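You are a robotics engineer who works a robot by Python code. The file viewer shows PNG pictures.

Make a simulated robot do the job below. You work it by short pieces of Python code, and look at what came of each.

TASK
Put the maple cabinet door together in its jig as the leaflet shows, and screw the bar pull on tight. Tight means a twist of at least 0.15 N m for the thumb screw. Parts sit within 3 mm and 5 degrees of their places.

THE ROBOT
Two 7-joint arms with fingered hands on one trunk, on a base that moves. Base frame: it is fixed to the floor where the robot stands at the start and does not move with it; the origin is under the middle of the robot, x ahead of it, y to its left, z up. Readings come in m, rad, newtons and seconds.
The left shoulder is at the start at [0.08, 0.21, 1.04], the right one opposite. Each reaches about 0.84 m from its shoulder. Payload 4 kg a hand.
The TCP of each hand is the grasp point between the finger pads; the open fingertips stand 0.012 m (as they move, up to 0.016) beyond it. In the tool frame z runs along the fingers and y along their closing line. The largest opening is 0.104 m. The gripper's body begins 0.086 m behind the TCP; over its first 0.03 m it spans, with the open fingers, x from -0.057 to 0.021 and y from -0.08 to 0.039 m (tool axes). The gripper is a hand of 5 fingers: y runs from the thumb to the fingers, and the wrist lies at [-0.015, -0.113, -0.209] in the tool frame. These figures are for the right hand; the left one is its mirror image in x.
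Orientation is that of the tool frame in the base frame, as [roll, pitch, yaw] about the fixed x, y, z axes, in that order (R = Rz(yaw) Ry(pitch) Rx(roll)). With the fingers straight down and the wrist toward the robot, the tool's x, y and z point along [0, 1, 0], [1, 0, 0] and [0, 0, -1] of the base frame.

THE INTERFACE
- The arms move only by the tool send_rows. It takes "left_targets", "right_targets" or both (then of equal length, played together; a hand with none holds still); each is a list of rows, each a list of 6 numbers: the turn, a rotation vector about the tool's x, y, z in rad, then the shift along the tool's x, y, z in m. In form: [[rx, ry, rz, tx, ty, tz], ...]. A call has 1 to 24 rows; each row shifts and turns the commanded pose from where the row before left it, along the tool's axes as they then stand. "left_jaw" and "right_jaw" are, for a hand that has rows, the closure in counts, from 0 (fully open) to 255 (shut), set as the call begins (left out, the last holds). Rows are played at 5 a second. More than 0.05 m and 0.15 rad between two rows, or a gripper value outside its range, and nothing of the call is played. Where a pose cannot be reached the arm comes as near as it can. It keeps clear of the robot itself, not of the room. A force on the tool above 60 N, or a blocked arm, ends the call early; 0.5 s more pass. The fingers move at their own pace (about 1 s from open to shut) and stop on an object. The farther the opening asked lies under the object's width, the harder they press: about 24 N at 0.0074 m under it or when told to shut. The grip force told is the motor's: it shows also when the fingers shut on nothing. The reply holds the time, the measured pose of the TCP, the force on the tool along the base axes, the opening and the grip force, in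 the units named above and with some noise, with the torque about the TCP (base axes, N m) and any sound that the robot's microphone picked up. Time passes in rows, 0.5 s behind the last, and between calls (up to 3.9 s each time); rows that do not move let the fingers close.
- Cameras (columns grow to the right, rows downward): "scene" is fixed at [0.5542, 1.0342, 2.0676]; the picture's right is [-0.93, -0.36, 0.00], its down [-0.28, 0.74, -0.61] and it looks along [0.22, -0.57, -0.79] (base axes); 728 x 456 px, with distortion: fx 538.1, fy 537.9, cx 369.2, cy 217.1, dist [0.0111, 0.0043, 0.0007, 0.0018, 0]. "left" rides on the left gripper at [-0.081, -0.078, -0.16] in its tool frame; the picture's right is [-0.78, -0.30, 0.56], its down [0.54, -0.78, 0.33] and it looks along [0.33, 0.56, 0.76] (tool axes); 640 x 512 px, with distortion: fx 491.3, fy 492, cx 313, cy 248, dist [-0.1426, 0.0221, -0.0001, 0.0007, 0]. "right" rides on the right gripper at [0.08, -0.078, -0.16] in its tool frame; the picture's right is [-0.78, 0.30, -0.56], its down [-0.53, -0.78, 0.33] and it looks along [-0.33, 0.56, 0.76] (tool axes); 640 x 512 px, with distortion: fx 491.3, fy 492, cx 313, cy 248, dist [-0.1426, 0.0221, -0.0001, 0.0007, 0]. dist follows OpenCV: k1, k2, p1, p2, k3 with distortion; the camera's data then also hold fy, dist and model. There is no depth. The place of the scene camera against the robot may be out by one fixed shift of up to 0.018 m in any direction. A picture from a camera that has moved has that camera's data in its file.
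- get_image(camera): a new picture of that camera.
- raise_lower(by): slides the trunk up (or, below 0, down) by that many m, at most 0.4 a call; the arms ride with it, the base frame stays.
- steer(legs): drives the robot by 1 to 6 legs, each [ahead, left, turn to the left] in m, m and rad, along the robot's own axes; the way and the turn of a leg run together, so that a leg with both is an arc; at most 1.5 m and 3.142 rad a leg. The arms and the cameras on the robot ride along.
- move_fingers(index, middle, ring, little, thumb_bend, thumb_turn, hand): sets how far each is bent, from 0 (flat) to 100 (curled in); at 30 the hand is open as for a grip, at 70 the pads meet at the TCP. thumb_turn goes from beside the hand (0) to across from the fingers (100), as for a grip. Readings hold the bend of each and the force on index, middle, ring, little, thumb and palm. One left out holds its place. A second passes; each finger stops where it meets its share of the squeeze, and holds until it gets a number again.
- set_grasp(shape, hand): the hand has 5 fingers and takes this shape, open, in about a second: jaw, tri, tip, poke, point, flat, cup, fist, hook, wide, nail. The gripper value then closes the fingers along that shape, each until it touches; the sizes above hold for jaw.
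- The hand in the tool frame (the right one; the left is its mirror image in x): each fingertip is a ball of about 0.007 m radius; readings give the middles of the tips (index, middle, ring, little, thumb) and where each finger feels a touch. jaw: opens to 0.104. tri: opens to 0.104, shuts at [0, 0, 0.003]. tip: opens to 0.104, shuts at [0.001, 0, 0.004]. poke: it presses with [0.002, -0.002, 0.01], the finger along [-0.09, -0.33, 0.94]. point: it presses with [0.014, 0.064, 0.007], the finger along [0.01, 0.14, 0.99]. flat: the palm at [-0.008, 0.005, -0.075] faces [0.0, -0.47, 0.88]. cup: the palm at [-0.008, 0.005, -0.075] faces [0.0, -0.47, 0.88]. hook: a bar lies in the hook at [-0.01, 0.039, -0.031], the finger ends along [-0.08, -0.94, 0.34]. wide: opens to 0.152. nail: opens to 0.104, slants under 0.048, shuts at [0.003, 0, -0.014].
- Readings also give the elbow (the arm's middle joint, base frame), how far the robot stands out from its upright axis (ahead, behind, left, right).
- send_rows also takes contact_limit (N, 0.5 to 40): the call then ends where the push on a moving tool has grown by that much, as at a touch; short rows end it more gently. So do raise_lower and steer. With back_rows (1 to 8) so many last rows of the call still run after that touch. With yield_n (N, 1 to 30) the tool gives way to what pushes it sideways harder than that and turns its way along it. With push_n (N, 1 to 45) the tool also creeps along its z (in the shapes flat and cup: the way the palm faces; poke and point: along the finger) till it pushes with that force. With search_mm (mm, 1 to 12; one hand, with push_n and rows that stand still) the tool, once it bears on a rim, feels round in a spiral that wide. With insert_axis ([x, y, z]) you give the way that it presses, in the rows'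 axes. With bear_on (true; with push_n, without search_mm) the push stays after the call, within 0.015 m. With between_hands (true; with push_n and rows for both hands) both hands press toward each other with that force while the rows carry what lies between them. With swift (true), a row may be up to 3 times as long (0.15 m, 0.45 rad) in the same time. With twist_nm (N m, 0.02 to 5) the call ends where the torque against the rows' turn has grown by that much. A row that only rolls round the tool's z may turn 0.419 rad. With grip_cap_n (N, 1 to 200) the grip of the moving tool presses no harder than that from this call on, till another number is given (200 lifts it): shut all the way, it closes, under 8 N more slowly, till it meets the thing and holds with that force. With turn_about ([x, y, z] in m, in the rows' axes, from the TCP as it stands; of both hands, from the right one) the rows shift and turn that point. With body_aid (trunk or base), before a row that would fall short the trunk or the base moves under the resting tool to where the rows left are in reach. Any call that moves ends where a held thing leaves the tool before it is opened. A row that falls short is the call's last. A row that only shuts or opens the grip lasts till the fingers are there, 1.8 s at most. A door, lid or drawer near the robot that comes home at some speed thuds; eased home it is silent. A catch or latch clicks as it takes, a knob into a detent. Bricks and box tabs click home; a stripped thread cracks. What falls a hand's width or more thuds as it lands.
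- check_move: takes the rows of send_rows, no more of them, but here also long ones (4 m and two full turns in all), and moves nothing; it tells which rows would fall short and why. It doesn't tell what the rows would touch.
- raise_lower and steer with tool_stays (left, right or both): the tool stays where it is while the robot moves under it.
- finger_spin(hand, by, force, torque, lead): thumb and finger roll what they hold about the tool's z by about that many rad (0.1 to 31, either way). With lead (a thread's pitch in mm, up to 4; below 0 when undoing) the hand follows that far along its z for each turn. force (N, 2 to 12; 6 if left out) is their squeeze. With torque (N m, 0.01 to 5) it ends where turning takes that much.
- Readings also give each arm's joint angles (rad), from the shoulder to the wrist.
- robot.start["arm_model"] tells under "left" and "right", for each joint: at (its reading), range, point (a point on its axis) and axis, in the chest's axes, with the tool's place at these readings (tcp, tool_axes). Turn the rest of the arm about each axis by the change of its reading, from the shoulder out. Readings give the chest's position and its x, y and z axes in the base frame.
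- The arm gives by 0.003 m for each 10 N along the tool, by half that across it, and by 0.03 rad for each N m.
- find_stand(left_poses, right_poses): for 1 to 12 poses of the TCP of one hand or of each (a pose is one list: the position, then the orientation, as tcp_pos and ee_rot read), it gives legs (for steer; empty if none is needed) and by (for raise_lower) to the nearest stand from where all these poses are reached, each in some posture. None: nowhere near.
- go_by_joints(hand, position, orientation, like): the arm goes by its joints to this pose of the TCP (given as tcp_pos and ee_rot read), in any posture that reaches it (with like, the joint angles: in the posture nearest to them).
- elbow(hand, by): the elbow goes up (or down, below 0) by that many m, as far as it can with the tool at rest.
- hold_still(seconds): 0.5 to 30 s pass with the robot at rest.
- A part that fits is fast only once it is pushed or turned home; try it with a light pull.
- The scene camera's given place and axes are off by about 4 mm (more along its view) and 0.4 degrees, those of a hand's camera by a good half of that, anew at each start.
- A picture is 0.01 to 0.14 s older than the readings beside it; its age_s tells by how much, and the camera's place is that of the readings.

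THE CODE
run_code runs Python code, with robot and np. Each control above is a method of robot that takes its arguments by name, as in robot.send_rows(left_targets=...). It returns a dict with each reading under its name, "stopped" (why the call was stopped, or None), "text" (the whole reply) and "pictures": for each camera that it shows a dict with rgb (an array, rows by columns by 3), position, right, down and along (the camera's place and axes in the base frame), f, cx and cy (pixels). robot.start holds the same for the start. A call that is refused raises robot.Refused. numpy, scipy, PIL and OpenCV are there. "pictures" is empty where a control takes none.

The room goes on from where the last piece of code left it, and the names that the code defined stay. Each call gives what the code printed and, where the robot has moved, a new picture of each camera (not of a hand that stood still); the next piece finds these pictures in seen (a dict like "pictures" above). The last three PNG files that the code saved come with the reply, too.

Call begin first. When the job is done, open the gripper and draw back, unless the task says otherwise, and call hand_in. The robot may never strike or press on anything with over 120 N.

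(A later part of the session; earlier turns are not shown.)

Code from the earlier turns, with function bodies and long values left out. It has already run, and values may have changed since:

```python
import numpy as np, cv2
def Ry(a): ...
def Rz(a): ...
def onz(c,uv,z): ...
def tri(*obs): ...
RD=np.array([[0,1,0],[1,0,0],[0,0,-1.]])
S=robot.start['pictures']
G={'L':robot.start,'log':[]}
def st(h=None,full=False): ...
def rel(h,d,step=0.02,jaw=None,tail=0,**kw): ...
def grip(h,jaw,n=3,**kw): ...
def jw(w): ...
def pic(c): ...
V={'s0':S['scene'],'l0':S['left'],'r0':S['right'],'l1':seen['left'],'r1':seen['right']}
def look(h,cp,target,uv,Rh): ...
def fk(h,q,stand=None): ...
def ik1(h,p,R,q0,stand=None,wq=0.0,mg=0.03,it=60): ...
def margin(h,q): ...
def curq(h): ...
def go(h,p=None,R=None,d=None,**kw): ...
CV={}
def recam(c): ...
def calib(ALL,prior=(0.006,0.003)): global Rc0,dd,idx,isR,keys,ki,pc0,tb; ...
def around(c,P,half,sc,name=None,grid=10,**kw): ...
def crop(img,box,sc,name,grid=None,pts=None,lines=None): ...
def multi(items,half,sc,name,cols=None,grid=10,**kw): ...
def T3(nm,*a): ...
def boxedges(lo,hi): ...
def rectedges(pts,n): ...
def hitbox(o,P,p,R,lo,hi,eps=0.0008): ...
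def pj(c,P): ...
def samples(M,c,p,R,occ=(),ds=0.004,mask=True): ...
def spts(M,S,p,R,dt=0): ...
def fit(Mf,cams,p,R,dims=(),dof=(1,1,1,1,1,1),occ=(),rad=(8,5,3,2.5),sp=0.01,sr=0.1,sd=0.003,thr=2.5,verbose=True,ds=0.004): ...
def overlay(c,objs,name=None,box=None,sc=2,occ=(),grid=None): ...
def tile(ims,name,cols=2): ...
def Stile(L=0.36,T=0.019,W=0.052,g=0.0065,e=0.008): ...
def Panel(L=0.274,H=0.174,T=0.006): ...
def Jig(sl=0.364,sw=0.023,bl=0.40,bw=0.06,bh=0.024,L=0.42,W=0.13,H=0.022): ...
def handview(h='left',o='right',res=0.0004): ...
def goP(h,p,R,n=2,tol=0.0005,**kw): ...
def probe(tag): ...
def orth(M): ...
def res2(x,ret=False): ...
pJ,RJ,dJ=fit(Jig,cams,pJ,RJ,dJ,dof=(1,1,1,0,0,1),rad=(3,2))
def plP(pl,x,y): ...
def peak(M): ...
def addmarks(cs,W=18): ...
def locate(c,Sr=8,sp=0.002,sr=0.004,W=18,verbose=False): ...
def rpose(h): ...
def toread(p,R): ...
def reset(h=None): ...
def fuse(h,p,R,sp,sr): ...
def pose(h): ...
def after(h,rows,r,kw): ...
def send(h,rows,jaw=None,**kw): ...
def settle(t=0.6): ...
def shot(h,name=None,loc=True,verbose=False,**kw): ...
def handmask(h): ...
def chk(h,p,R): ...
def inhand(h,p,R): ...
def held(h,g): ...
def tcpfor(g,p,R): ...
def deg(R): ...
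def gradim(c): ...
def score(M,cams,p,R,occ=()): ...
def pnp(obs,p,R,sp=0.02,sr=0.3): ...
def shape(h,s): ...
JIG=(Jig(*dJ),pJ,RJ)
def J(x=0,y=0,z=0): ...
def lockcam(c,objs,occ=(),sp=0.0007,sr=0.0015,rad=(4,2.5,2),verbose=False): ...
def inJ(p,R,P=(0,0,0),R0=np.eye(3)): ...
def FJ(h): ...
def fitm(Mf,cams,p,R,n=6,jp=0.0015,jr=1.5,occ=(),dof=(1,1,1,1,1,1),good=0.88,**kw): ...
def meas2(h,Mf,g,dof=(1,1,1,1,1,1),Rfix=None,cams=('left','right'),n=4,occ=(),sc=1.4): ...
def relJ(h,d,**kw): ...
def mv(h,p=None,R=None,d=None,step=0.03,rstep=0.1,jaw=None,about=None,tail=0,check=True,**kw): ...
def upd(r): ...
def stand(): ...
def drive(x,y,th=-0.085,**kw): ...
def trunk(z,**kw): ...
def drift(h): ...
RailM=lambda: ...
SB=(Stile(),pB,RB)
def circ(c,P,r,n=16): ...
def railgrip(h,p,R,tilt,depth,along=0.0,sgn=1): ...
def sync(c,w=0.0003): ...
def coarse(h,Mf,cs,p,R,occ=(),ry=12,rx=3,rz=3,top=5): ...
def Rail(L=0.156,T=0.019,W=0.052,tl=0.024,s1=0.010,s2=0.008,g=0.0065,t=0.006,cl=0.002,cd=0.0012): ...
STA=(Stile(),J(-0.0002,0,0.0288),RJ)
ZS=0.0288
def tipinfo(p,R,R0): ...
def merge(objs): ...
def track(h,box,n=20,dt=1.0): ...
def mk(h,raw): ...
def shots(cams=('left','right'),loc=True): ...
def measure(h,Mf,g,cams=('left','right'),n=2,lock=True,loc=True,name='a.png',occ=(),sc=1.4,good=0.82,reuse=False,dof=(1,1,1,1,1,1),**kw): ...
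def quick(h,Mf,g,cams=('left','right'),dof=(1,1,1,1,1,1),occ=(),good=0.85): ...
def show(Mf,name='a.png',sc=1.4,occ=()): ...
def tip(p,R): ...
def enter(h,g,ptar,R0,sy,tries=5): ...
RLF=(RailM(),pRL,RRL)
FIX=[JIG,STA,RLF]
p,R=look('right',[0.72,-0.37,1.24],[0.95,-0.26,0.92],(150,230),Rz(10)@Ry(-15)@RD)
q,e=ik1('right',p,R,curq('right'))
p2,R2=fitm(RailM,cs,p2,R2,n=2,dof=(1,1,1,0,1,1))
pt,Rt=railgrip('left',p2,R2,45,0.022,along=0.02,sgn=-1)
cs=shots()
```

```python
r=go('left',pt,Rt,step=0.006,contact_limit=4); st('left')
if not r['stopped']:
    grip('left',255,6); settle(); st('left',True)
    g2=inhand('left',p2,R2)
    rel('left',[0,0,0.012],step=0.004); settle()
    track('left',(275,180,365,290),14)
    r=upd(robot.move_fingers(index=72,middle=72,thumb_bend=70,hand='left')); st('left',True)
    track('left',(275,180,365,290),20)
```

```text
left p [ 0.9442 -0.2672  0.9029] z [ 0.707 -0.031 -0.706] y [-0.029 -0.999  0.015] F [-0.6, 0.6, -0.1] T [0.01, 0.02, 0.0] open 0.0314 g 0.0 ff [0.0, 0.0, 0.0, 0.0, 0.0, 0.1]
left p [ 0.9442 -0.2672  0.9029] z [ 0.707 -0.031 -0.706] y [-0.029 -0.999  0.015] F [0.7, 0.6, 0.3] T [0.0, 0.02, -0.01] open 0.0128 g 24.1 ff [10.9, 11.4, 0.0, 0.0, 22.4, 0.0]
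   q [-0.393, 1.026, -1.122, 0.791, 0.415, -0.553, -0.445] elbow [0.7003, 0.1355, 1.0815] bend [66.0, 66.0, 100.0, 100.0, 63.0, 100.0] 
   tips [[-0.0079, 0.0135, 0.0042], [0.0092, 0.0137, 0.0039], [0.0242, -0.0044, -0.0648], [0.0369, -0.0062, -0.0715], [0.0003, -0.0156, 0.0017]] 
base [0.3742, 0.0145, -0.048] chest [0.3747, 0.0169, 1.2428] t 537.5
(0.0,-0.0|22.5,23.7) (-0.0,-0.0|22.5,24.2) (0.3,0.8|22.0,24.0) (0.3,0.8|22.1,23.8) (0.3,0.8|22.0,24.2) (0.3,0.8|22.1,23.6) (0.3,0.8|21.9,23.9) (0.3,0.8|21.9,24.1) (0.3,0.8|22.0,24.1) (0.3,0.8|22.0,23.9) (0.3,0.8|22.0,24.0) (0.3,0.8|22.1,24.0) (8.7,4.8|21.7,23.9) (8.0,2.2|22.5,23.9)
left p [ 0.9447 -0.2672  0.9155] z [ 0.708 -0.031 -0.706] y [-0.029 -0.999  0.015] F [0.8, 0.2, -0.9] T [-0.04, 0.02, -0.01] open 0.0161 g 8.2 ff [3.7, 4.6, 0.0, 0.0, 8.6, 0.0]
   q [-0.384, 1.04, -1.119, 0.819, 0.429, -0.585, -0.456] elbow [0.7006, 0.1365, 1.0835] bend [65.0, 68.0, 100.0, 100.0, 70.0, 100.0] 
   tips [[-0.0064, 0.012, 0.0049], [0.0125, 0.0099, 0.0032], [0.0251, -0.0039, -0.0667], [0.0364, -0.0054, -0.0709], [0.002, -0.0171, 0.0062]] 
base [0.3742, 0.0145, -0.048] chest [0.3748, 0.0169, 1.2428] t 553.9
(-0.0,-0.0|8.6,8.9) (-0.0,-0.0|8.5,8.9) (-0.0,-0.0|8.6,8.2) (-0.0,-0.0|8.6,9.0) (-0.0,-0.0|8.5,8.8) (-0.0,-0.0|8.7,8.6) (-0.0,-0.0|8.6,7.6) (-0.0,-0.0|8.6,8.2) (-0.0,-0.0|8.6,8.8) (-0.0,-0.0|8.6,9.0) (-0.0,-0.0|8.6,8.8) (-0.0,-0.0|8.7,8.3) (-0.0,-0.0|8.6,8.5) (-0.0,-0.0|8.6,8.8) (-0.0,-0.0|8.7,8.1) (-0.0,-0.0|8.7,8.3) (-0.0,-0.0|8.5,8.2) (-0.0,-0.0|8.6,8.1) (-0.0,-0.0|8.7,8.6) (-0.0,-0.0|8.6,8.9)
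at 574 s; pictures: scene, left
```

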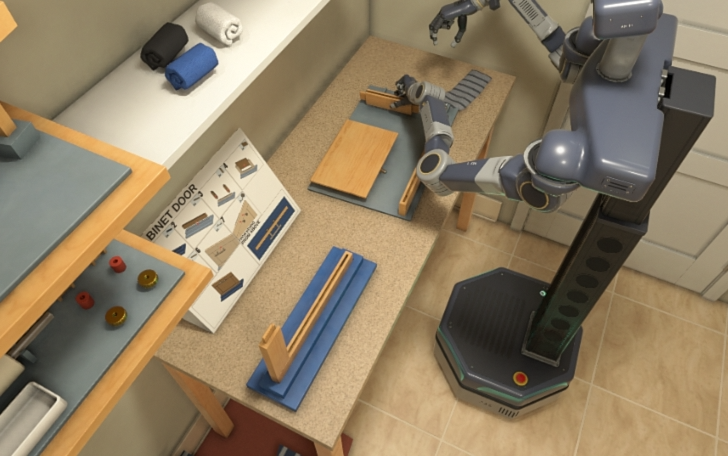

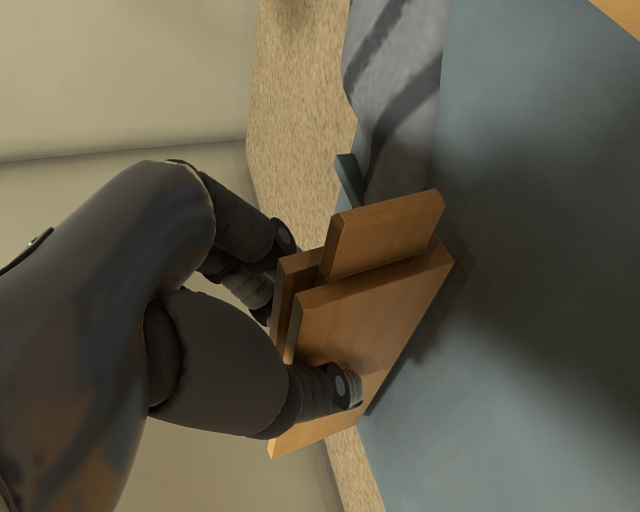

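```python
cs=shots(); pp,RR=coarse('left',RailM,cs,*held('left',g2),ry=12,rx=8,rz=8); pp,RR=fitm(RailM,cs,pp,RR,n=2); print(deg(RR@R2.T))
g=inhand('left',pp,RR); tile([overlay(c,[(RailM(),pp,RR)],sc=1.4) for c in cs],'a.png')
```

```text
fitm p [ 0.9677 -0.2613  0.9352] dp [-0.   0.1 -0.1] dR(base) [-0.13  0.05 -0.01] scores [0.704, 0.703, 0.704, 0.703, 0.506] 0.706
[-7.05  1.3   0.55]
at 574 s; pictures: a.png
```

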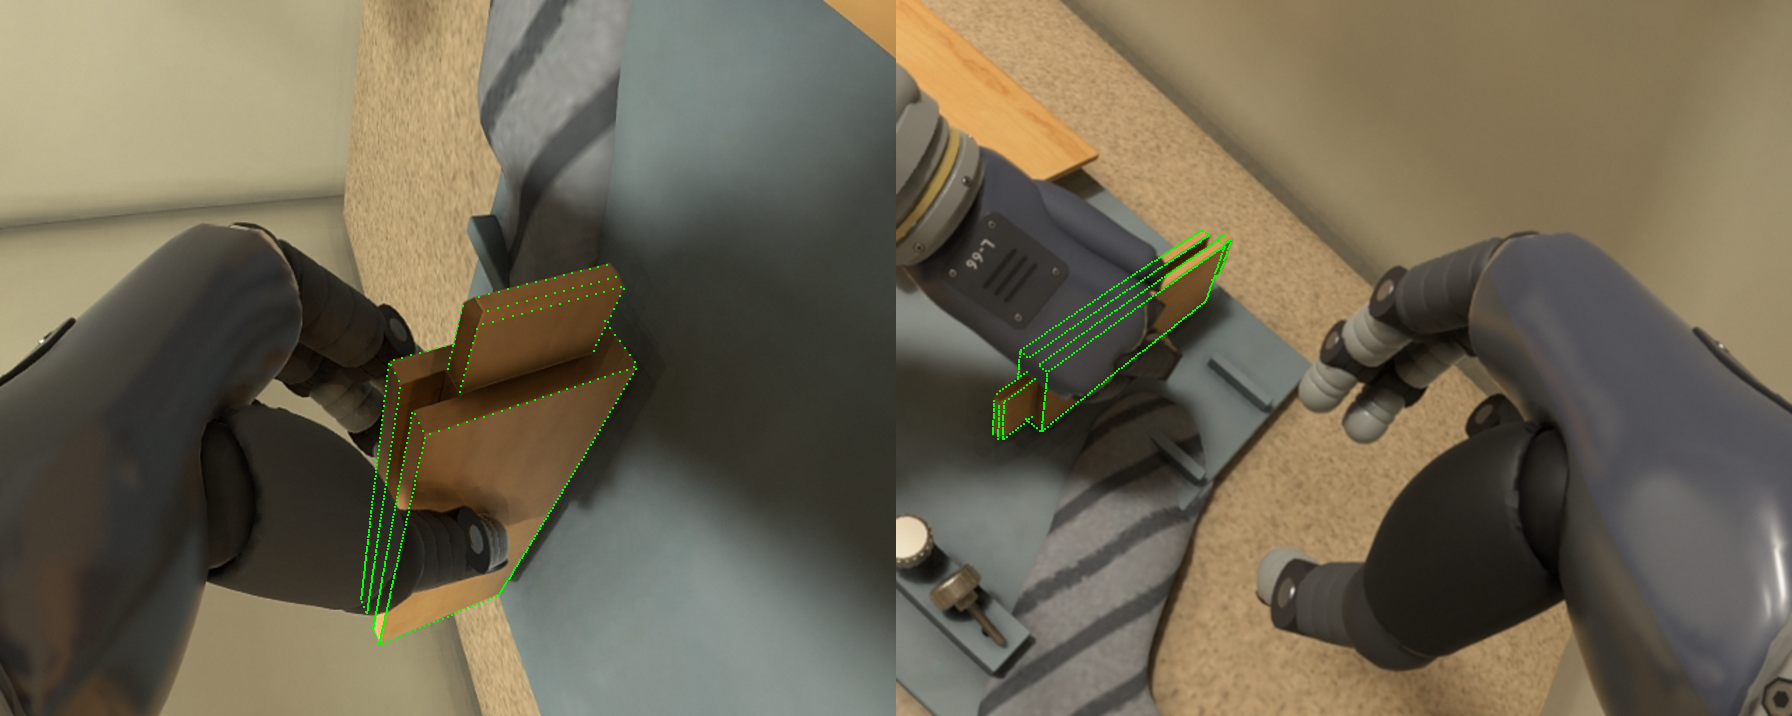

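```python
def HandOcc(h):
    s=1 if h=='right' else -1; T=np.array(G['L'][h+'_fingertips']); B=[]
    def bx(a,b): a=np.array(a,float);b=np.array(b,float); B.append((np.minimum(a,b),np.maximum(a,b)))
    for t in T[:4]:
        if t[2]>-0.035: bx(t+[-0.008,-0.003,0.008],t+[0.008,0.02,-0.02]); bx([t[0]-0.009,t[1]+0.005,t[2]-0.02],[t[0]+0.009,t[1]+0.035,-0.08])
        else: bx([t[0]-0.009,-0.012,-0.028],[t[0]+0.009,0.04,-0.08])
    t=T[4]; bx(t+[-0.008,0.003,0.008],t+[0.008,-0.02,-0.02]); bx([-0.014,t[1]-0.004,t[2]-0.02],[0.014,t[1]-0.032,-0.10])
    bx([-s*0.058,-0.03,-0.075],[s*0.022,0.04,-0.105]); bx([-s*0.05,-0.08,-0.1],[s*0.02,0.0,-0.15]); bx([-s*0.05,-0.15,-0.13],[s*0.02,-0.04,-0.24])
    return ({'E':[],'B':B,'only':h},*pose(h))
_samples=samples
def samples(M,c,p,R,occ=(),ds=0.004,mask=True):
    oc=[o for o in occ if o[0].get('only') is None]
    if mask: oc+=[o for o in c.get('hands',[]) if o[0]['only']!=c.get('h')]
    return _samples(M,c,p,R,oc,ds,mask)
_mk=mk
def mk(h,raw): c=_mk(h,raw); c['hands']=[HandOcc('left'),HandOcc('right')]; return c
go('left',*tcpfor(g,p2+[0,0,0.004],R2),step=0.004,rstep=0.03)
r=rel('left',[0,0,-0.007],step=0.0015,contact_limit=3)
grip('left',jw(0.03),4); settle(); st('left',True)
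cs=shots(); p2,R2=fitm(RailM,cs,p2,R2,n=2,dof=(1,1,1,0,1,1))
pt,Rt=railgrip('left',p2,R2,45,0.022,along=0.02,sgn=-1); print(deg(Rt@pose('left')[1].T))
tile([overlay(c,[(RailM(),p2,R2)],sc=1.4) for c in cs],'a.png')
```

```text
>> stopped in row 5 (left hand): the force on the tool changed by as much as was asked
left p [ 0.9413 -0.271   0.9027] z [ 0.726  0.045 -0.687] y [-0.037 -0.994 -0.104] F [-0.2, -0.5, -0.6] T [0.02, -0.04, -0.01] open 0.0299 g 0.0 ff [0.0, 0.0, 0.1, 0.1, 0.0, 0.0]
   q [-0.463, 1.079, -1.14, 0.723, 0.436, -0.639, -0.496] elbow [0.6964, 0.116, 1.0947] bend [58.0, 58.0, 95.0, 96.0, 59.0, 100.0] 
   tips [[-0.009, 0.0213, 0.0038], [0.0093, 0.023, 0.0035], [0.0255, -0.0071, -0.0554], [0.0356, -0.0088, -0.0619], [-0.0002, -0.0228, 0.0037]] 
base [0.3742, 0.0145, -0.048] chest [0.3746, 0.0169, 1.2428] t 580.0
fitm p [ 0.9633 -0.2681  0.9244] dp [-1.2 -0.8 -0.2] dR(base) [-0.19 -0.   -0.53] scores [0.838, 0.84, 0.839, 0.84, 0.658] 0.838
[-6.98  1.58  0.03]
at 580 s; pictures: scene, left, a.png
```

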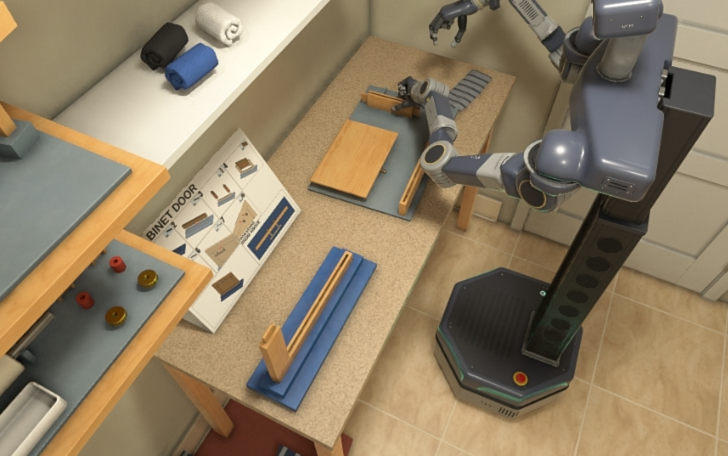

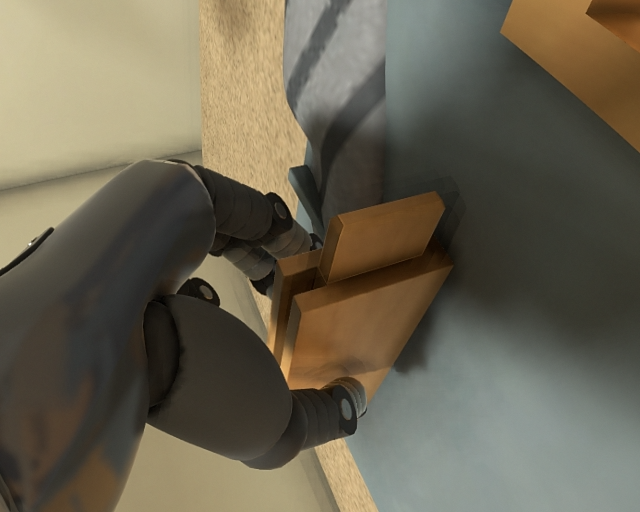

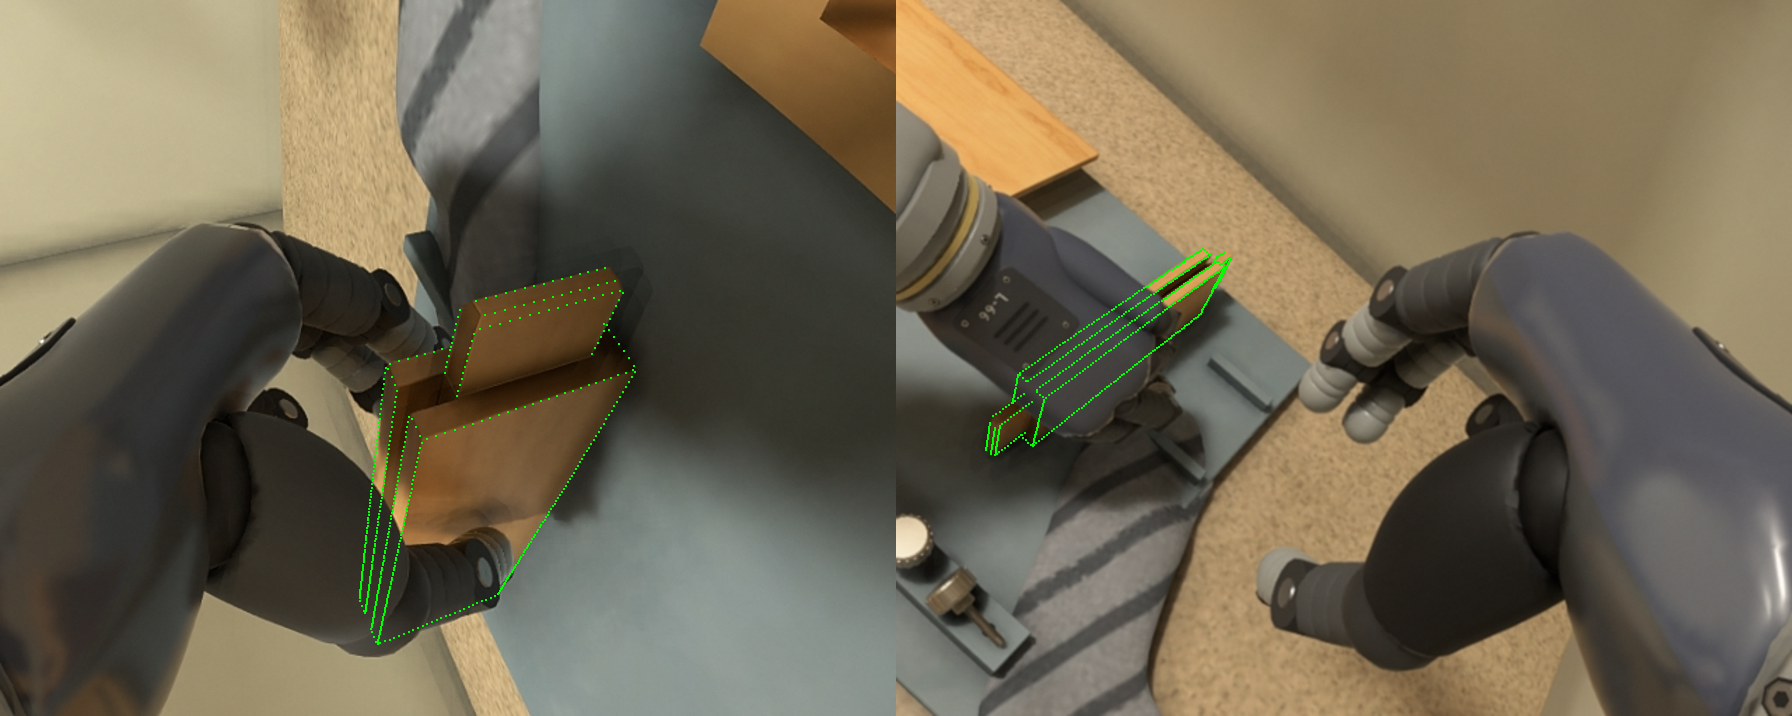

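```python
go('left',pt,Rt,step=0.002,rstep=0.03)
grip('left',jw(0.013),6); settle(); st('left',True)
g2=inhand('left',p2,R2)
rel('left',[0,0,0.012],step=0.004); settle()
track('left',(275,180,365,290),30)
```

```text
left p [ 0.9447 -0.2672  0.9024] z [ 0.705 -0.04  -0.708] y [-0.039 -0.999  0.018] F [0.3, 0.3, 0.6] T [0.0, -0.01, 0.01] open 0.016 g 10.3 ff [4.3, 4.3, 0.1, 0.1, 8.6, 0.0]
   q [-0.389, 1.023, -1.114, 0.791, 0.445, -0.546, -0.485] elbow [0.7007, 0.1367, 1.0789] bend [64.0, 64.0, 100.0, 100.0, 64.0, 100.0] 
   tips [[-0.0085, 0.0149, 0.0039], [0.0082, 0.0149, 0.0049], [0.025, -0.0036, -0.0663], [0.0364, -0.0053, -0.0705], [0.0001, -0.0148, 0.0031]] 
base [0.3742, 0.0145, -0.048] chest [0.3747, 0.0169, 1.2428] t 584.5
(0.0,-0.0|10.2,12.2) (-0.4,1.0|8.1,9.6) (0.9,3.0|9.3,8.4) (3.8,5.6|5.6,4.7) (-0.1,0.5|8.5,9.0) (-0.1,0.5|8.5,9.1) (-0.1,0.5|8.5,9.0) (-0.1,0.5|8.5,9.4) (2.2,0.6|8.1,8.6) (1.9,2.2|7.1,8.2) (1.9,2.2|7.1,8.9) (1.7,2.2|6.9,7.7) (1.2,0.0|6.2,8.0) (2.1,1.8|4.2,4.6) (0.2,1.1|5.5,6.4) (2.2,1.6|5.2,6.1) (2.2,1.6|5.4,5.7) (2.2,1.6|5.3,6.4) (2.2,1.6|5.2,6.1) (2.2,1.6|5.3,5.4) (3.0,4.8|5.2,5.2) (3.2,4.7|2.6,3.9) (1.2,4.8|5.8,5.1) (-0.4,2.1|6.4,6.1) (0.9,2.4|4.6,7.5) (1.0,4.0|3.8,3.9) (-0.9,1.0|7.4,7.5) (0.9,3.1|4.6,5.3) (1.0,3.1|4.7,5.0) (0.9,1.6|4.6,4.7)
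at 616 s; pictures: scene, left
```

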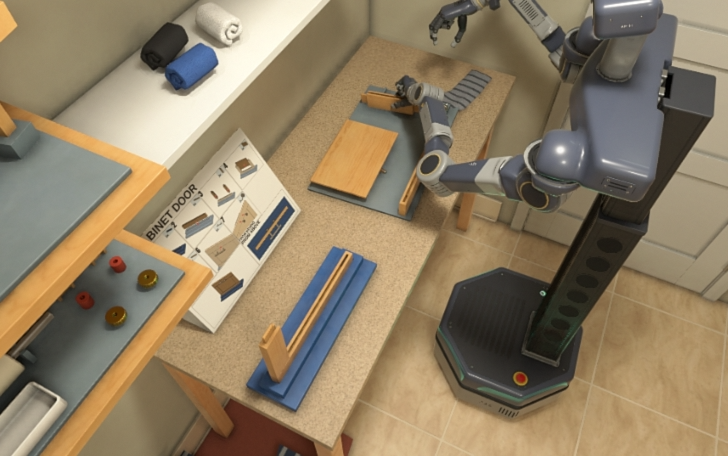

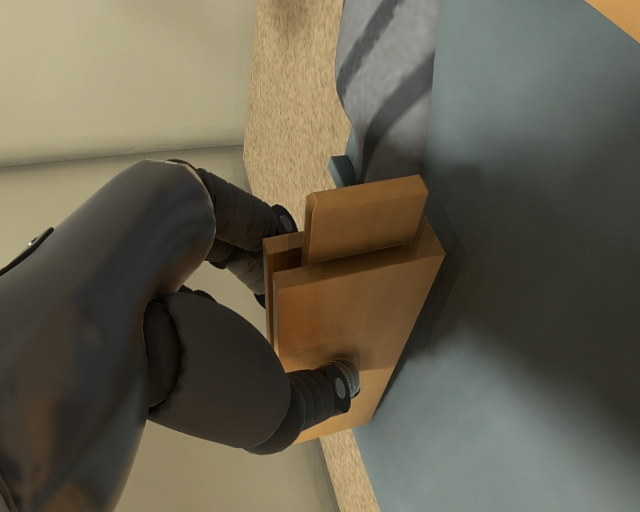

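```python
grip('left',255,4); rel('left',[-0.02,0.03,0.08],step=0.015); settle(); st('left')
g2,pp,RR=measure('left',RailM,g2,lock=False,good=0.75)
```

```text
left p [ 0.9244 -0.2367  0.9944] z [ 0.704 -0.04  -0.709] y [-0.039 -0.999  0.018] F [0.0, 0.3, -0.5] T [0.04, 0.02, 0.03] open 0.0128 g 23.9 ff [10.6, 10.9, 0.0, 0.1, 21.6, 0.1]
fitm p [ 0.9451 -0.2371  1.0123] dp [ 2.5  0.3 -3.7] dR(base) [1.16 5.99 1.57] scores [0.51, 0.66, 0.904, 0.639, 0.788] 0.905
  score 0.905 in hand [27.9  0.1  1.9] turned (tool axes) [ 1.84 -6.   -0.54]
at 619 s; pictures: scene, left, a.png
```

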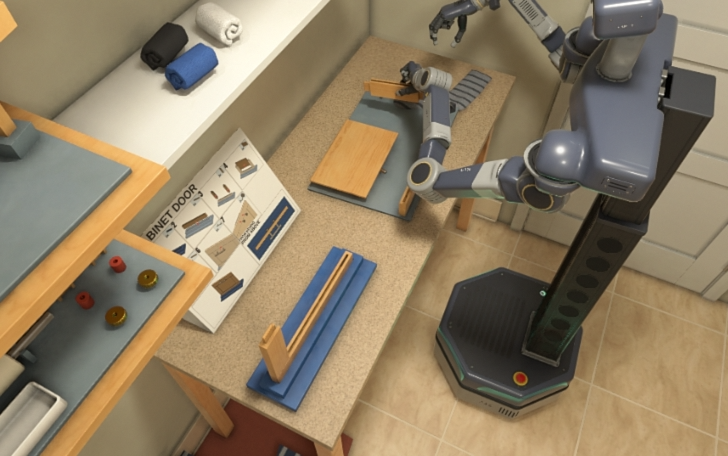

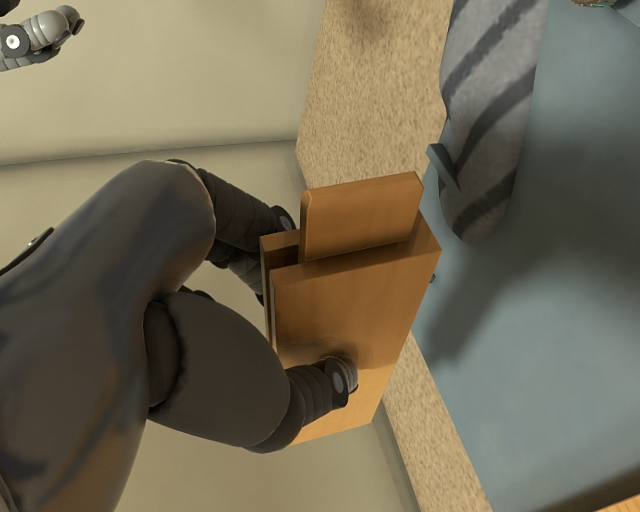

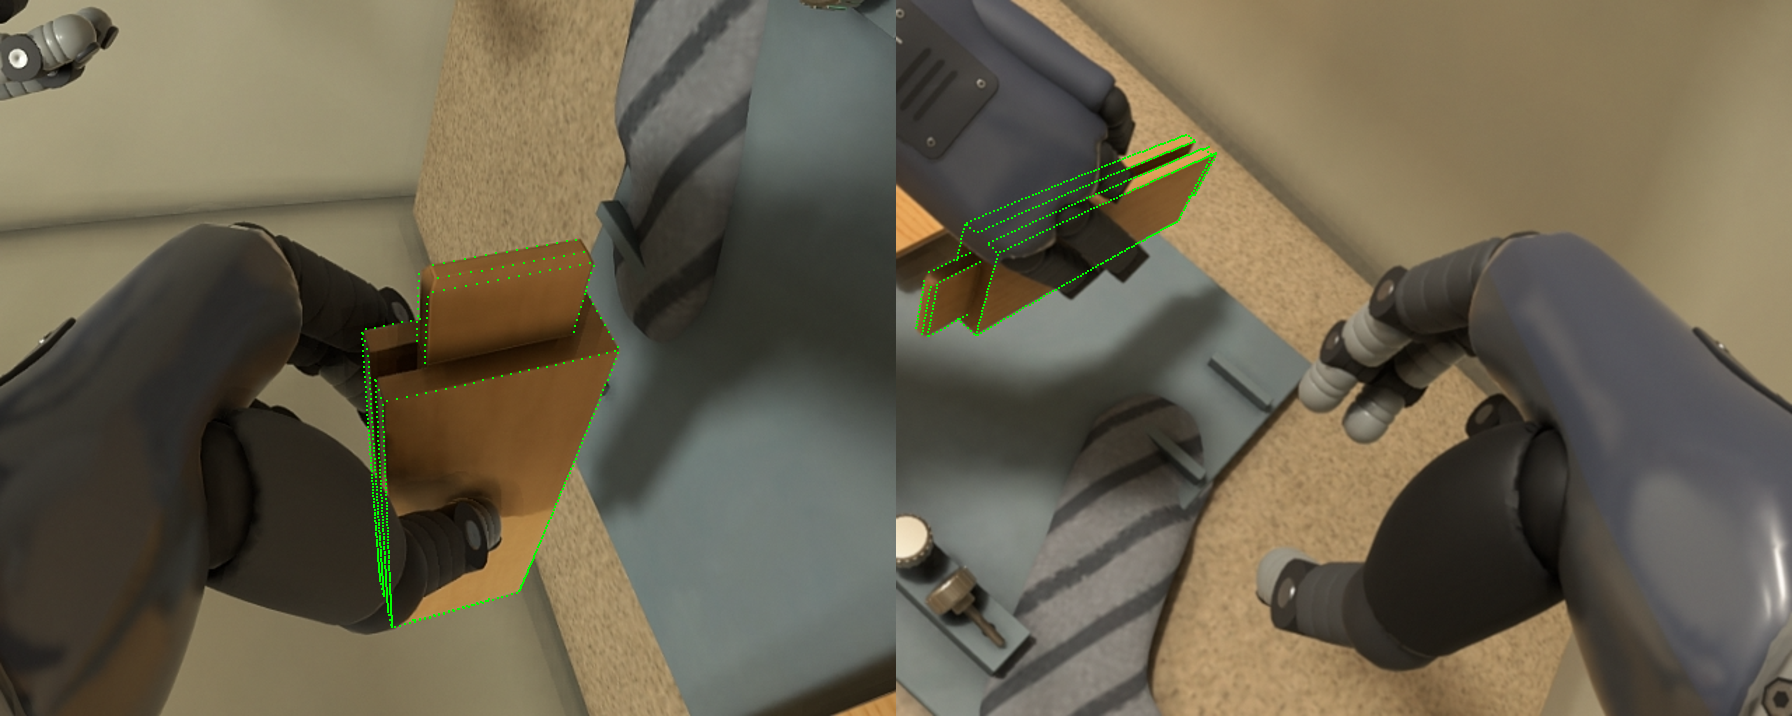

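```python
RR_=RJ@np.array([[-1,0,0],[0,0,1],[0,1,0.]]); pR=J(0,-0.128,ZS+0.078); print(np.linalg.det(RR_))
rel('left',[-0.05,0.1,0.08],step=0.02)
pt,Rt=tcpfor(g2,[0.86,0.15,1.12],RR_); go('left',pt,Rt,step=0.02,rstep=0.07)
pt,Rt=tcpfor(g2,pR+[0,0,0.06],RR_); go('left',pt,Rt,step=0.02)
p,R=look('right',[0.66,0.10,1.09],J(0,-0.15,0.08),(160,230),Rz(50)@Ry(-25)@RD); print(p,R[:,2],R[:,1],chk('right',[0.82,-0.1,1.08],R),chk('right',p,R)); st(full=True)
```

```text
1.0000000000000002
[0.8225 0.1924 1.0283] [ 0.3895  0.5884 -0.7086] [0.4164 0.5737 0.7053] every row is in reach every row is in reach
left p [0.8691 0.3681 1.0917] z [-0.028 -0.628 -0.778] y [ 0.997 -0.079  0.027] F [0.1, 0.7, -1.1] T [-0.04, 0.0, 0.01] open 0.0124 g 24.3 ff [11.0, 11.2, 0.0, 0.0, 22.0, 0.1]
   q [1.025, 0.864, -0.293, 1.464, 1.229, -1.833, 0.04] elbow [0.5794, 0.407, 1.0324] bend [65.0, 65.0, 100.0, 100.0, 65.0, 100.0] 
   tips [[-0.0102, 0.0141, 0.0044], [0.0088, 0.0139, 0.0042], [0.0246, -0.0044, -0.0649], [0.0371, -0.0065, -0.0713], [-0.0008, -0.0138, 0.0032]] 
right p [ 0.8376 -0.3925  1.0832] z [ 0.126  0.216 -0.968] y [0.945 0.271 0.184] F [-0.1, 0.2, 0.2] T [0.01, -0.04, 0.04] open 0.0394 g 0.0 ff [0.0, 0.1, 0.0, 0.0, 0.0, 0.0]
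   q [1.358, 1.054, -0.871, 1.593, 1.433, -1.466, -0.312] elbow [0.465, -0.4471, 1.0803] bend [54.0, 54.0, 95.0, 96.0, 55.0, 100.0] 
   tips [[0.0081, 0.028, 0.0039], [-0.0091, 0.0274, 0.0041], [-0.0243, -0.0076, -0.0546], [-0.0358, -0.0077, -0.0616], [0.0001, -0.0273, 0.0026]] 
base [0.3742, 0.0145, -0.048] chest [0.3744, 0.0184, 1.2412] t 632.5
at 632 s; pictures: scene, left
```

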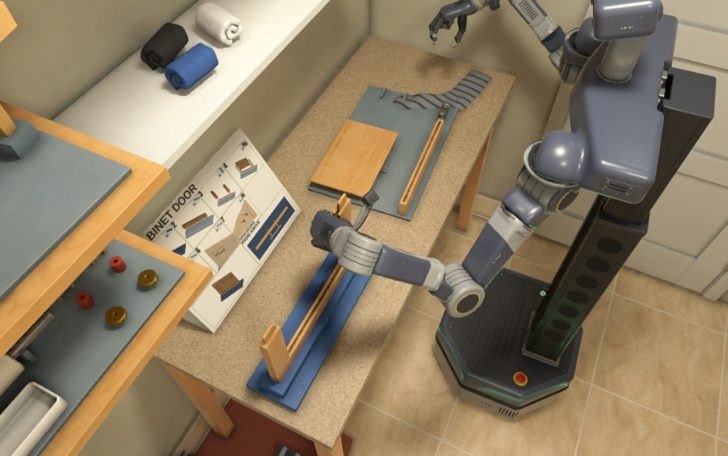

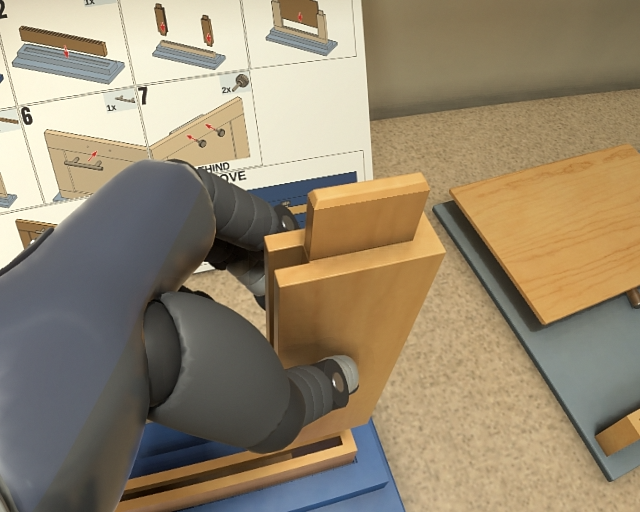

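```python
go('right',[0.82,-0.1,1.08],R); go('right',p,R)
g2,pp,RR=measure('left',RailM,g2); tipinfo(pp,RR,RR_)
go('left',*tcpfor(g2,pR+RJ@[0,0.003,0.024+0.005],RR_),step=0.008,rstep=0.03)
g2,pp,RR=measure('left',RailM,g2); tipinfo(pp,RR,RR_)
g2,ok=enter('left',g2,pR,RR_,-1,3); print(ok); show(RailM)
```

```text
fitm p [0.8722 0.3899 1.0726] dp [ 1.  -0.4 -0.1] dR(base) [-0.78 -1.15 -1.86] scores [0.869, 0.948, 0.95, 0.867, 0.834] 0.946
  score 0.946 in hand [27.7  1.1  2.3] turned (tool axes) [ 0.23 -0.74  2.19]
tenon tip [   0.7 -154.2   36.7] shoulder [   0.3 -153.9   60.7] rot [-0.58 -0.92 -1.56]
fitm p [0.871  0.3883 1.0409] dp [-0.6 -1.   0.5] dR(base) [ 0.46 -0.39  0.64] scores [0.976, 0.975, 0.975, 0.975, 0.854] 0.975
  score 0.975 in hand [26.6  0.6  2.5] turned (tool axes) [-0.68  0.49 -0.27]
tenon tip [  -0.2 -153.9    4.5] shoulder [  -0.3 -154.2   28.5] rot [ 0.52 -0.42  0.53]
0 before [  -0.3 -153.4    5. ] [ 0.55 -0.4   0.76]
    (array([ 0.2,  0.6, -2. ]), array([ 0.02, -0.01,  0.01]))
1 before [   0.1 -152.3   -6.8] [-0.1  -0.01  0.28]
True
at 644 s; pictures: scene, right, left, a.png
```

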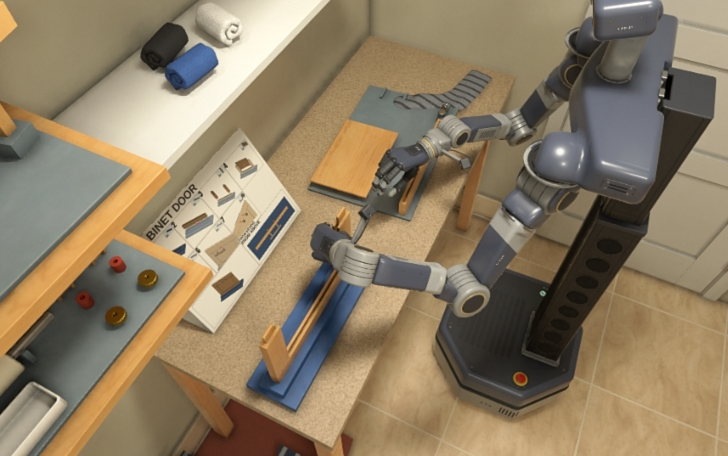

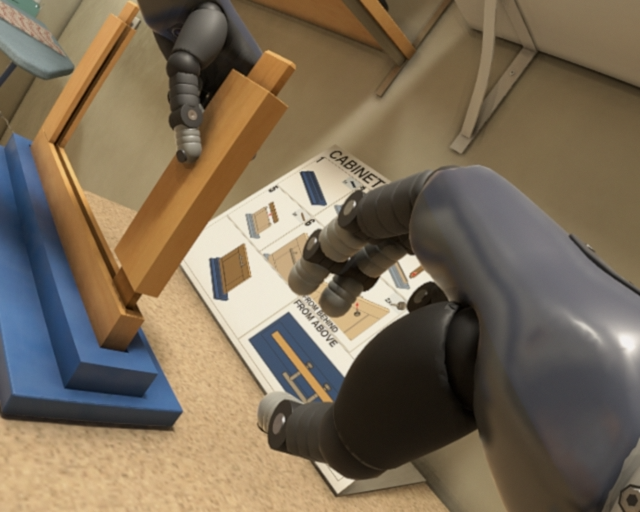

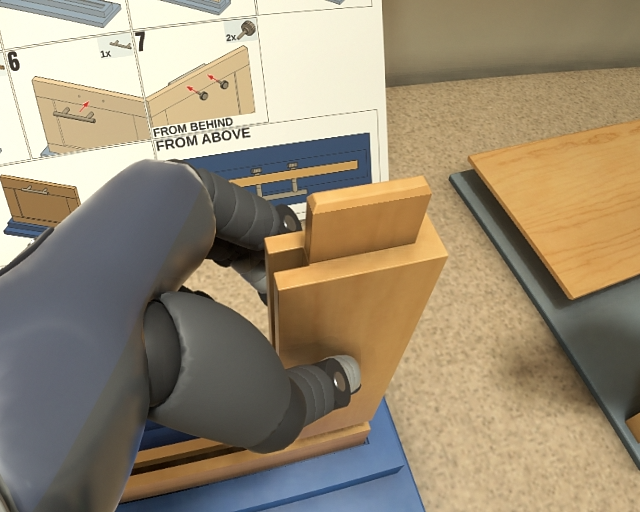

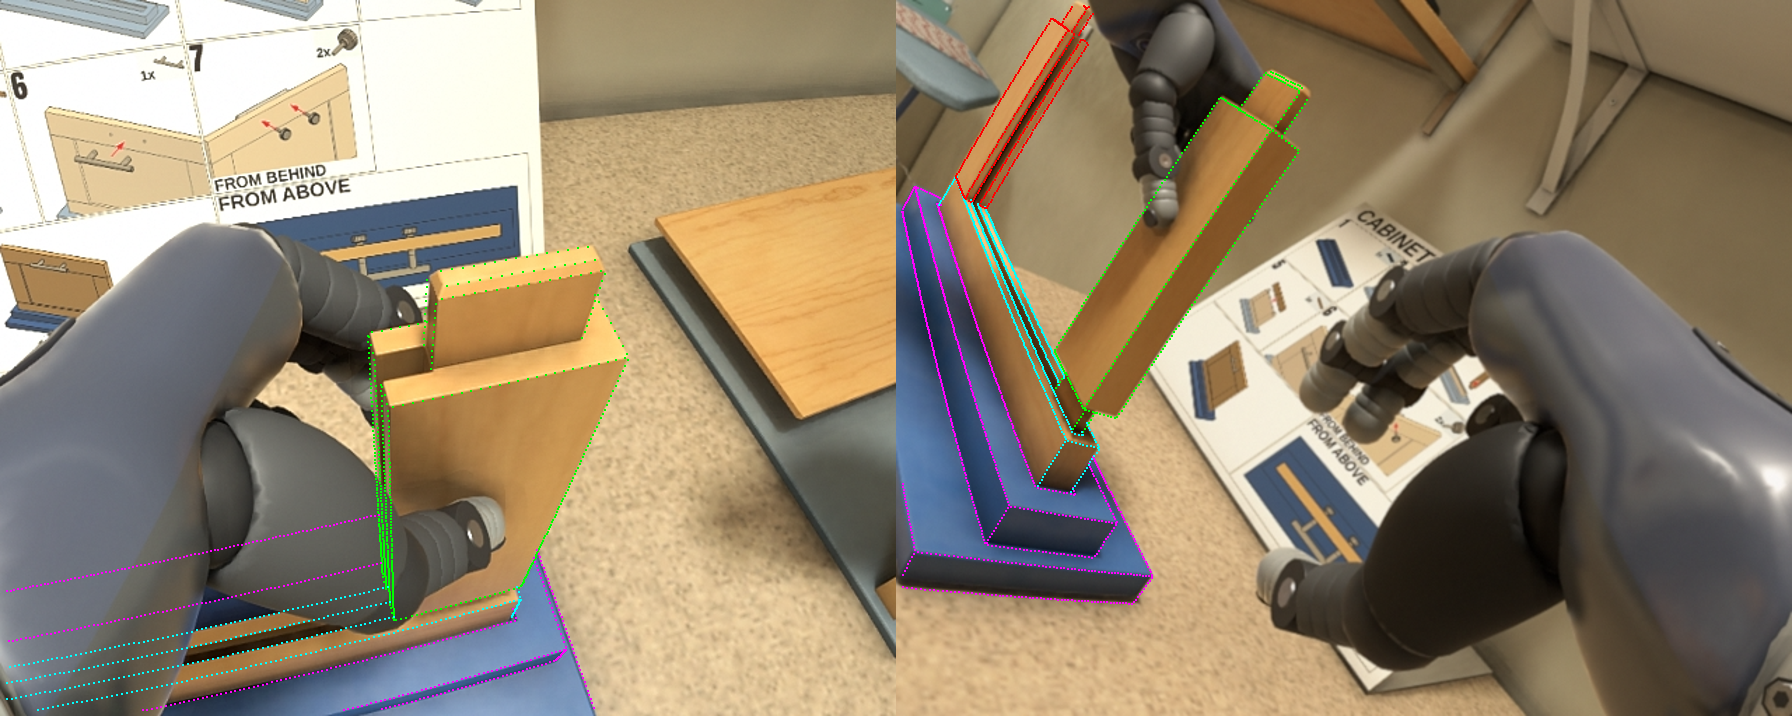

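```python
relJ('left',[0,-0.0035,0],step=0.001); settle(); print(FJ('left'))
r=relJ('left',[0,0,-0.018],step=0.0015,contact_limit=5); settle(); print(FJ('left'))
g2,pp,RR=quick('left',RailM,g2); tipinfo(pp,RR,RR_); show(RailM)
if tip(pp,RR)[2]<-0.022:
    r=relJ('left',[0,0,-0.007],step=0.001,contact_limit=8); settle(); print(FJ('left'))
    relJ('left',[0,0,0.002]); grip('left',jw(0.04),5); settle(); print(FJ('left'))
    relJ('left',[0,0.05,0.02],step=0.012); relJ('left',[0,0.04,0.07]); settle()
    cs=shots()
    for c in cs: lockcam(c,FIX,occ=[(RailM(),pR,RR_)])
    pRR,RRR=fitm(RailM,cs,pR,RR_,n=2,occ=FIX); tipinfo(pRR,RRR,RR_)
    tile([overlay(c,[(RailM(),pRR,RRR)]+FIX,sc=1.4) for c in cs],'a.png')
```

```text
(array([ 0.1,  0.2, -1.4]), array([ 0.03, -0.02,  0.02]))
(array([ 0.4,  0.2, -1. ]), array([ 0.01, -0.01, -0.03]))
tenon tip [  -0.1 -153.8  -24.5] shoulder [  -0.  -154.2   -0.5] rot [0.92 0.06 1.21]
  >> stopped in row 7 (left hand): the force on the tool changed by as much as was asked
(array([-0.1,  0.8,  1.7]), array([ 0.03, -0.01,  0.01]))
(array([0.4, 0.1, 0.1]), array([-0.  ,  0.01, -0.03]))
fitm p [0.8721 0.3884 1.0117] dp [-0.1  0.3 -0.5] dR(base) [-0.12 -0.1   0.79] scores [0.948, 0.948, 0.948, 0.948, 0.928] 0.948
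tenon tip [   0.4 -154.9  -24.4] shoulder [   0.4 -154.8   -0.4] rot [-0.11 -0.11  0.79]
at 658 s; pictures: scene, left, a.png
```

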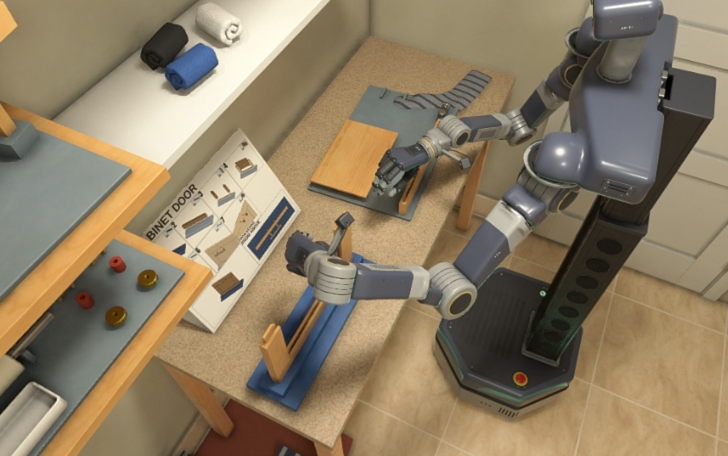

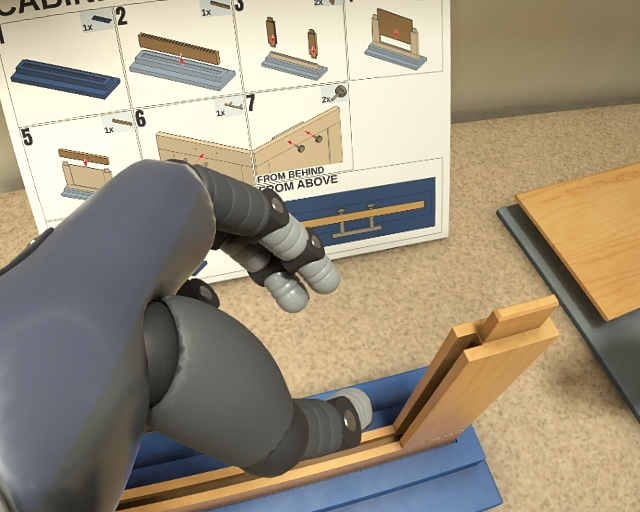

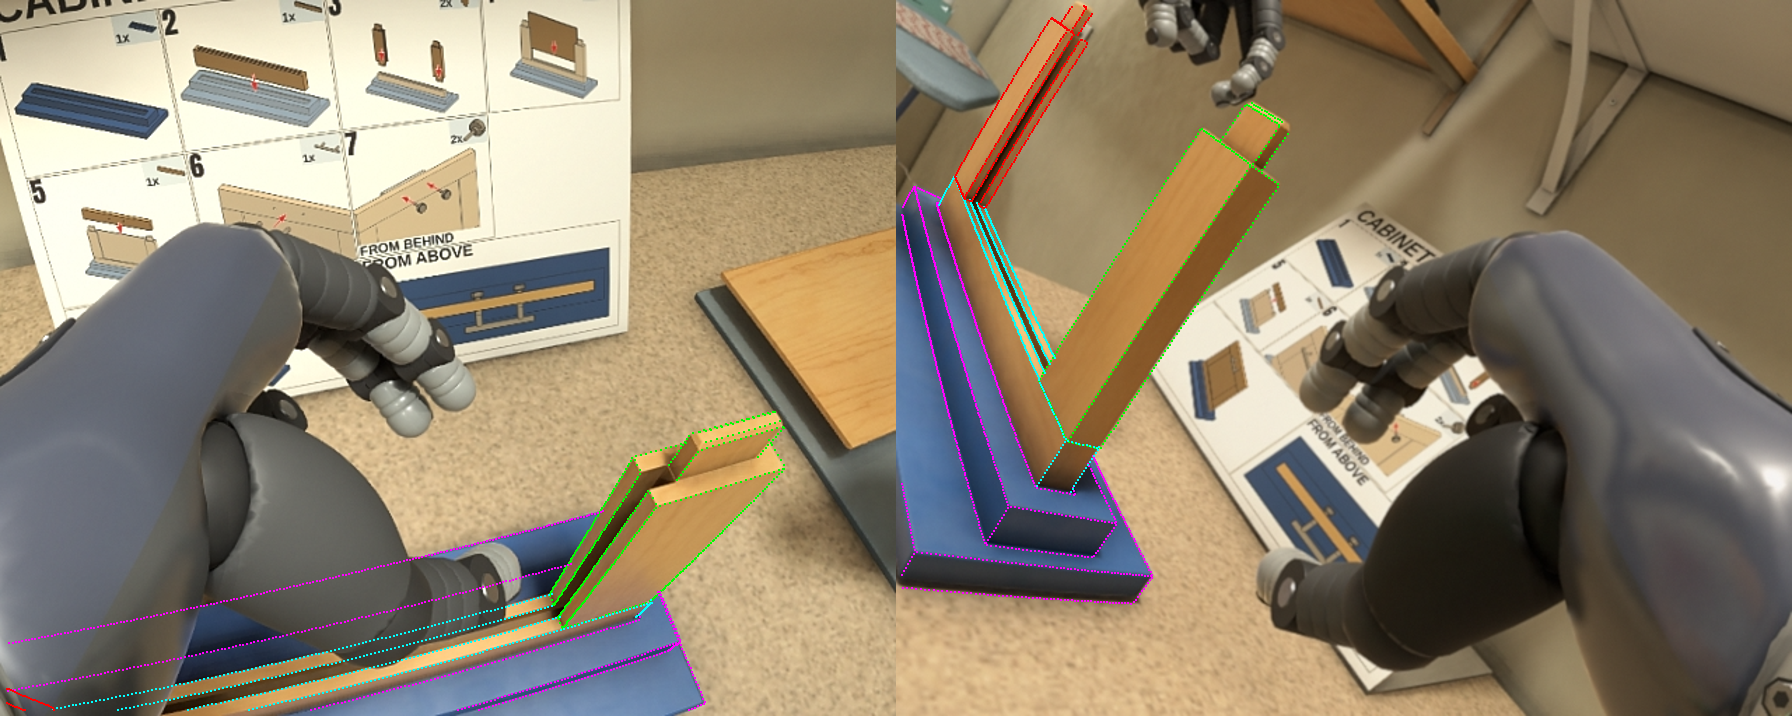

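```python
RRF=(RailM(),pRR,RRR); FIX=[JIG,STA,RLF,RRF]
relJ('left',[0,0.02,0.06]); 
go('left',[0.74,0.52,1.16],Rz(10)@Ry(-15)@RD)
go('left',[0.62,0.60,1.08],Rz(35)@Ry(-15)@RD); st('left',True)
print('rug',[onz(S['left'],uv,0).round(2) for uv in [(418,378),(386,272)]],[onz(V['l1'],uv,0).round(2) for uv in [(443,388),(425,328)]])
PanelM=lambda:Panel(0.274,0.174,0.0055)
pP=np.array([0.984,-0.011,0.8985]);RP=Rz(-1.3)@Ry(90)
def pgrip(beta,depth=0.016):
    R=Rz(-1.3)@Ry(90-beta)@RD
    return np.array([1.071-depth,-0.013,0.901]),R
pt,Rt=pgrip(30); print(Rt,'wrist',pt+Rt@[-0.015,-0.113,-0.209])
for sx in (0.42,0.46,0.5):
  for sy in (0.12,0.2):
    for sz in (1.2,1.3):
        q,e=ik1('right',pt,Rt,[0,1.5,-0.3,0.8,0.2,-1.6,0],(sx,sy,-0.05,sz),wq=0.2); print(sx,sy,sz,q.round(2),round(e,4),round(margin('right',q),2),fk('right',q,(sx,sy,-0.05,sz))[2][3].round(2))
```

```text
left p [0.6203 0.6021 1.0788] z [ 0.213  0.149 -0.966] y [0.792 0.553 0.259] F [1.4, -0.7, 0.3] T [-0.01, 0.0, 0.01] open 0.0389 g 0.1 ff [0.0, 0.1, 0.1, 0.1, 0.1, 0.0]
   q [1.667, 0.613, -0.108, 1.984, 0.754, -1.813, -0.405] elbow [0.4516, 0.3824, 0.9843] bend [55.0, 54.0, 95.0, 96.0, 55.0, 100.0] 
   tips [[-0.0092, 0.0269, 0.0042], [0.0088, 0.0272, 0.0043], [0.0249, -0.0075, -0.0547], [0.0371, -0.0081, -0.0621], [-0.0001, -0.0283, 0.0029]] 
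base [0.3742, 0.0145, -0.048] chest [0.3735, 0.0215, 1.2422] t 664.0
rug [array([0.8 , 0.53, 0.  ]), array([1.14, 0.49, 0.  ])] [array([0.8 , 0.54, 0.  ]), array([1.  , 0.51, 0.  ])]
[[ 0.0227  0.4999 -0.8658]
 [ 0.9997 -0.0113  0.0196]
 [ 0.     -0.866  -0.5   ]] wrist [ 1.1791 -0.0308  1.1034]
0.42 0.12 1.2 [-0.13  1.42 -0.32  0.06  0.37 -1.68  0.15] 0.077 0.03 [ 0.78 -0.08  1.14]
0.42 0.12 1.3 [-0.13  1.27 -0.34  0.06  0.38 -1.49  0.14] 0.0907 0.03 [ 0.77 -0.08  1.2 ]
0.42 0.2 1.2 [-0.01  1.42 -0.35  0.06  0.35 -1.68  0.02] 0.0752 0.03 [ 0.78 -0.03  1.14]
0.42 0.2 1.3 [-0.01  1.27 -0.36  0.06  0.35 -1.5   0.03] 0.0889 0.03 [ 0.77 -0.03  1.2 ]
0.46 0.12 1.2 [-0.13  1.41 -0.31  0.06  0.36 -1.74  0.14] 0.048 0.03 [ 0.82 -0.08  1.13]
0.46 0.12 1.3 [-0.13  1.26 -0.32  0.06  0.36 -1.55  0.14] 0.0629 0.03 [ 0.81 -0.08  1.19]
0.46 0.2 1.2 [-0.01  1.41 -0.33  0.06  0.33 -1.75  0.02] 0.046 0.03 [ 0.82 -0.03  1.13]
0.46 0.2 1.3 [-0.01  1.26 -0.34  0.06  0.33 -1.55  0.02] 0.061 0.03 [ 0.81 -0.03  1.19]
0.5 0.12 1.2 [-0.14  1.39 -0.29  0.06  0.34 -1.8   0.14] 0.0189 0.03 [ 0.86 -0.07  1.13]
0.5 0.12 1.3 [-0.14  1.23 -0.29  0.06  0.34 -1.6   0.14] 0.0352 0.03 [ 0.84 -0.07  1.18]
0.5 0.2 1.2 [-0.01  1.39 -0.31  0.06  0.31 -1.81  0.01] 0.0166 0.03 [ 0.86 -0.03  1.13]
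0.5 0.2 1.3 [-0.01  1.23 -0.32  0.06  0.31 -1.61  0.01] 0.0332 0.03 [ 0.84 -0.03  1.18]
at 664 s; pictures: scene, left
```

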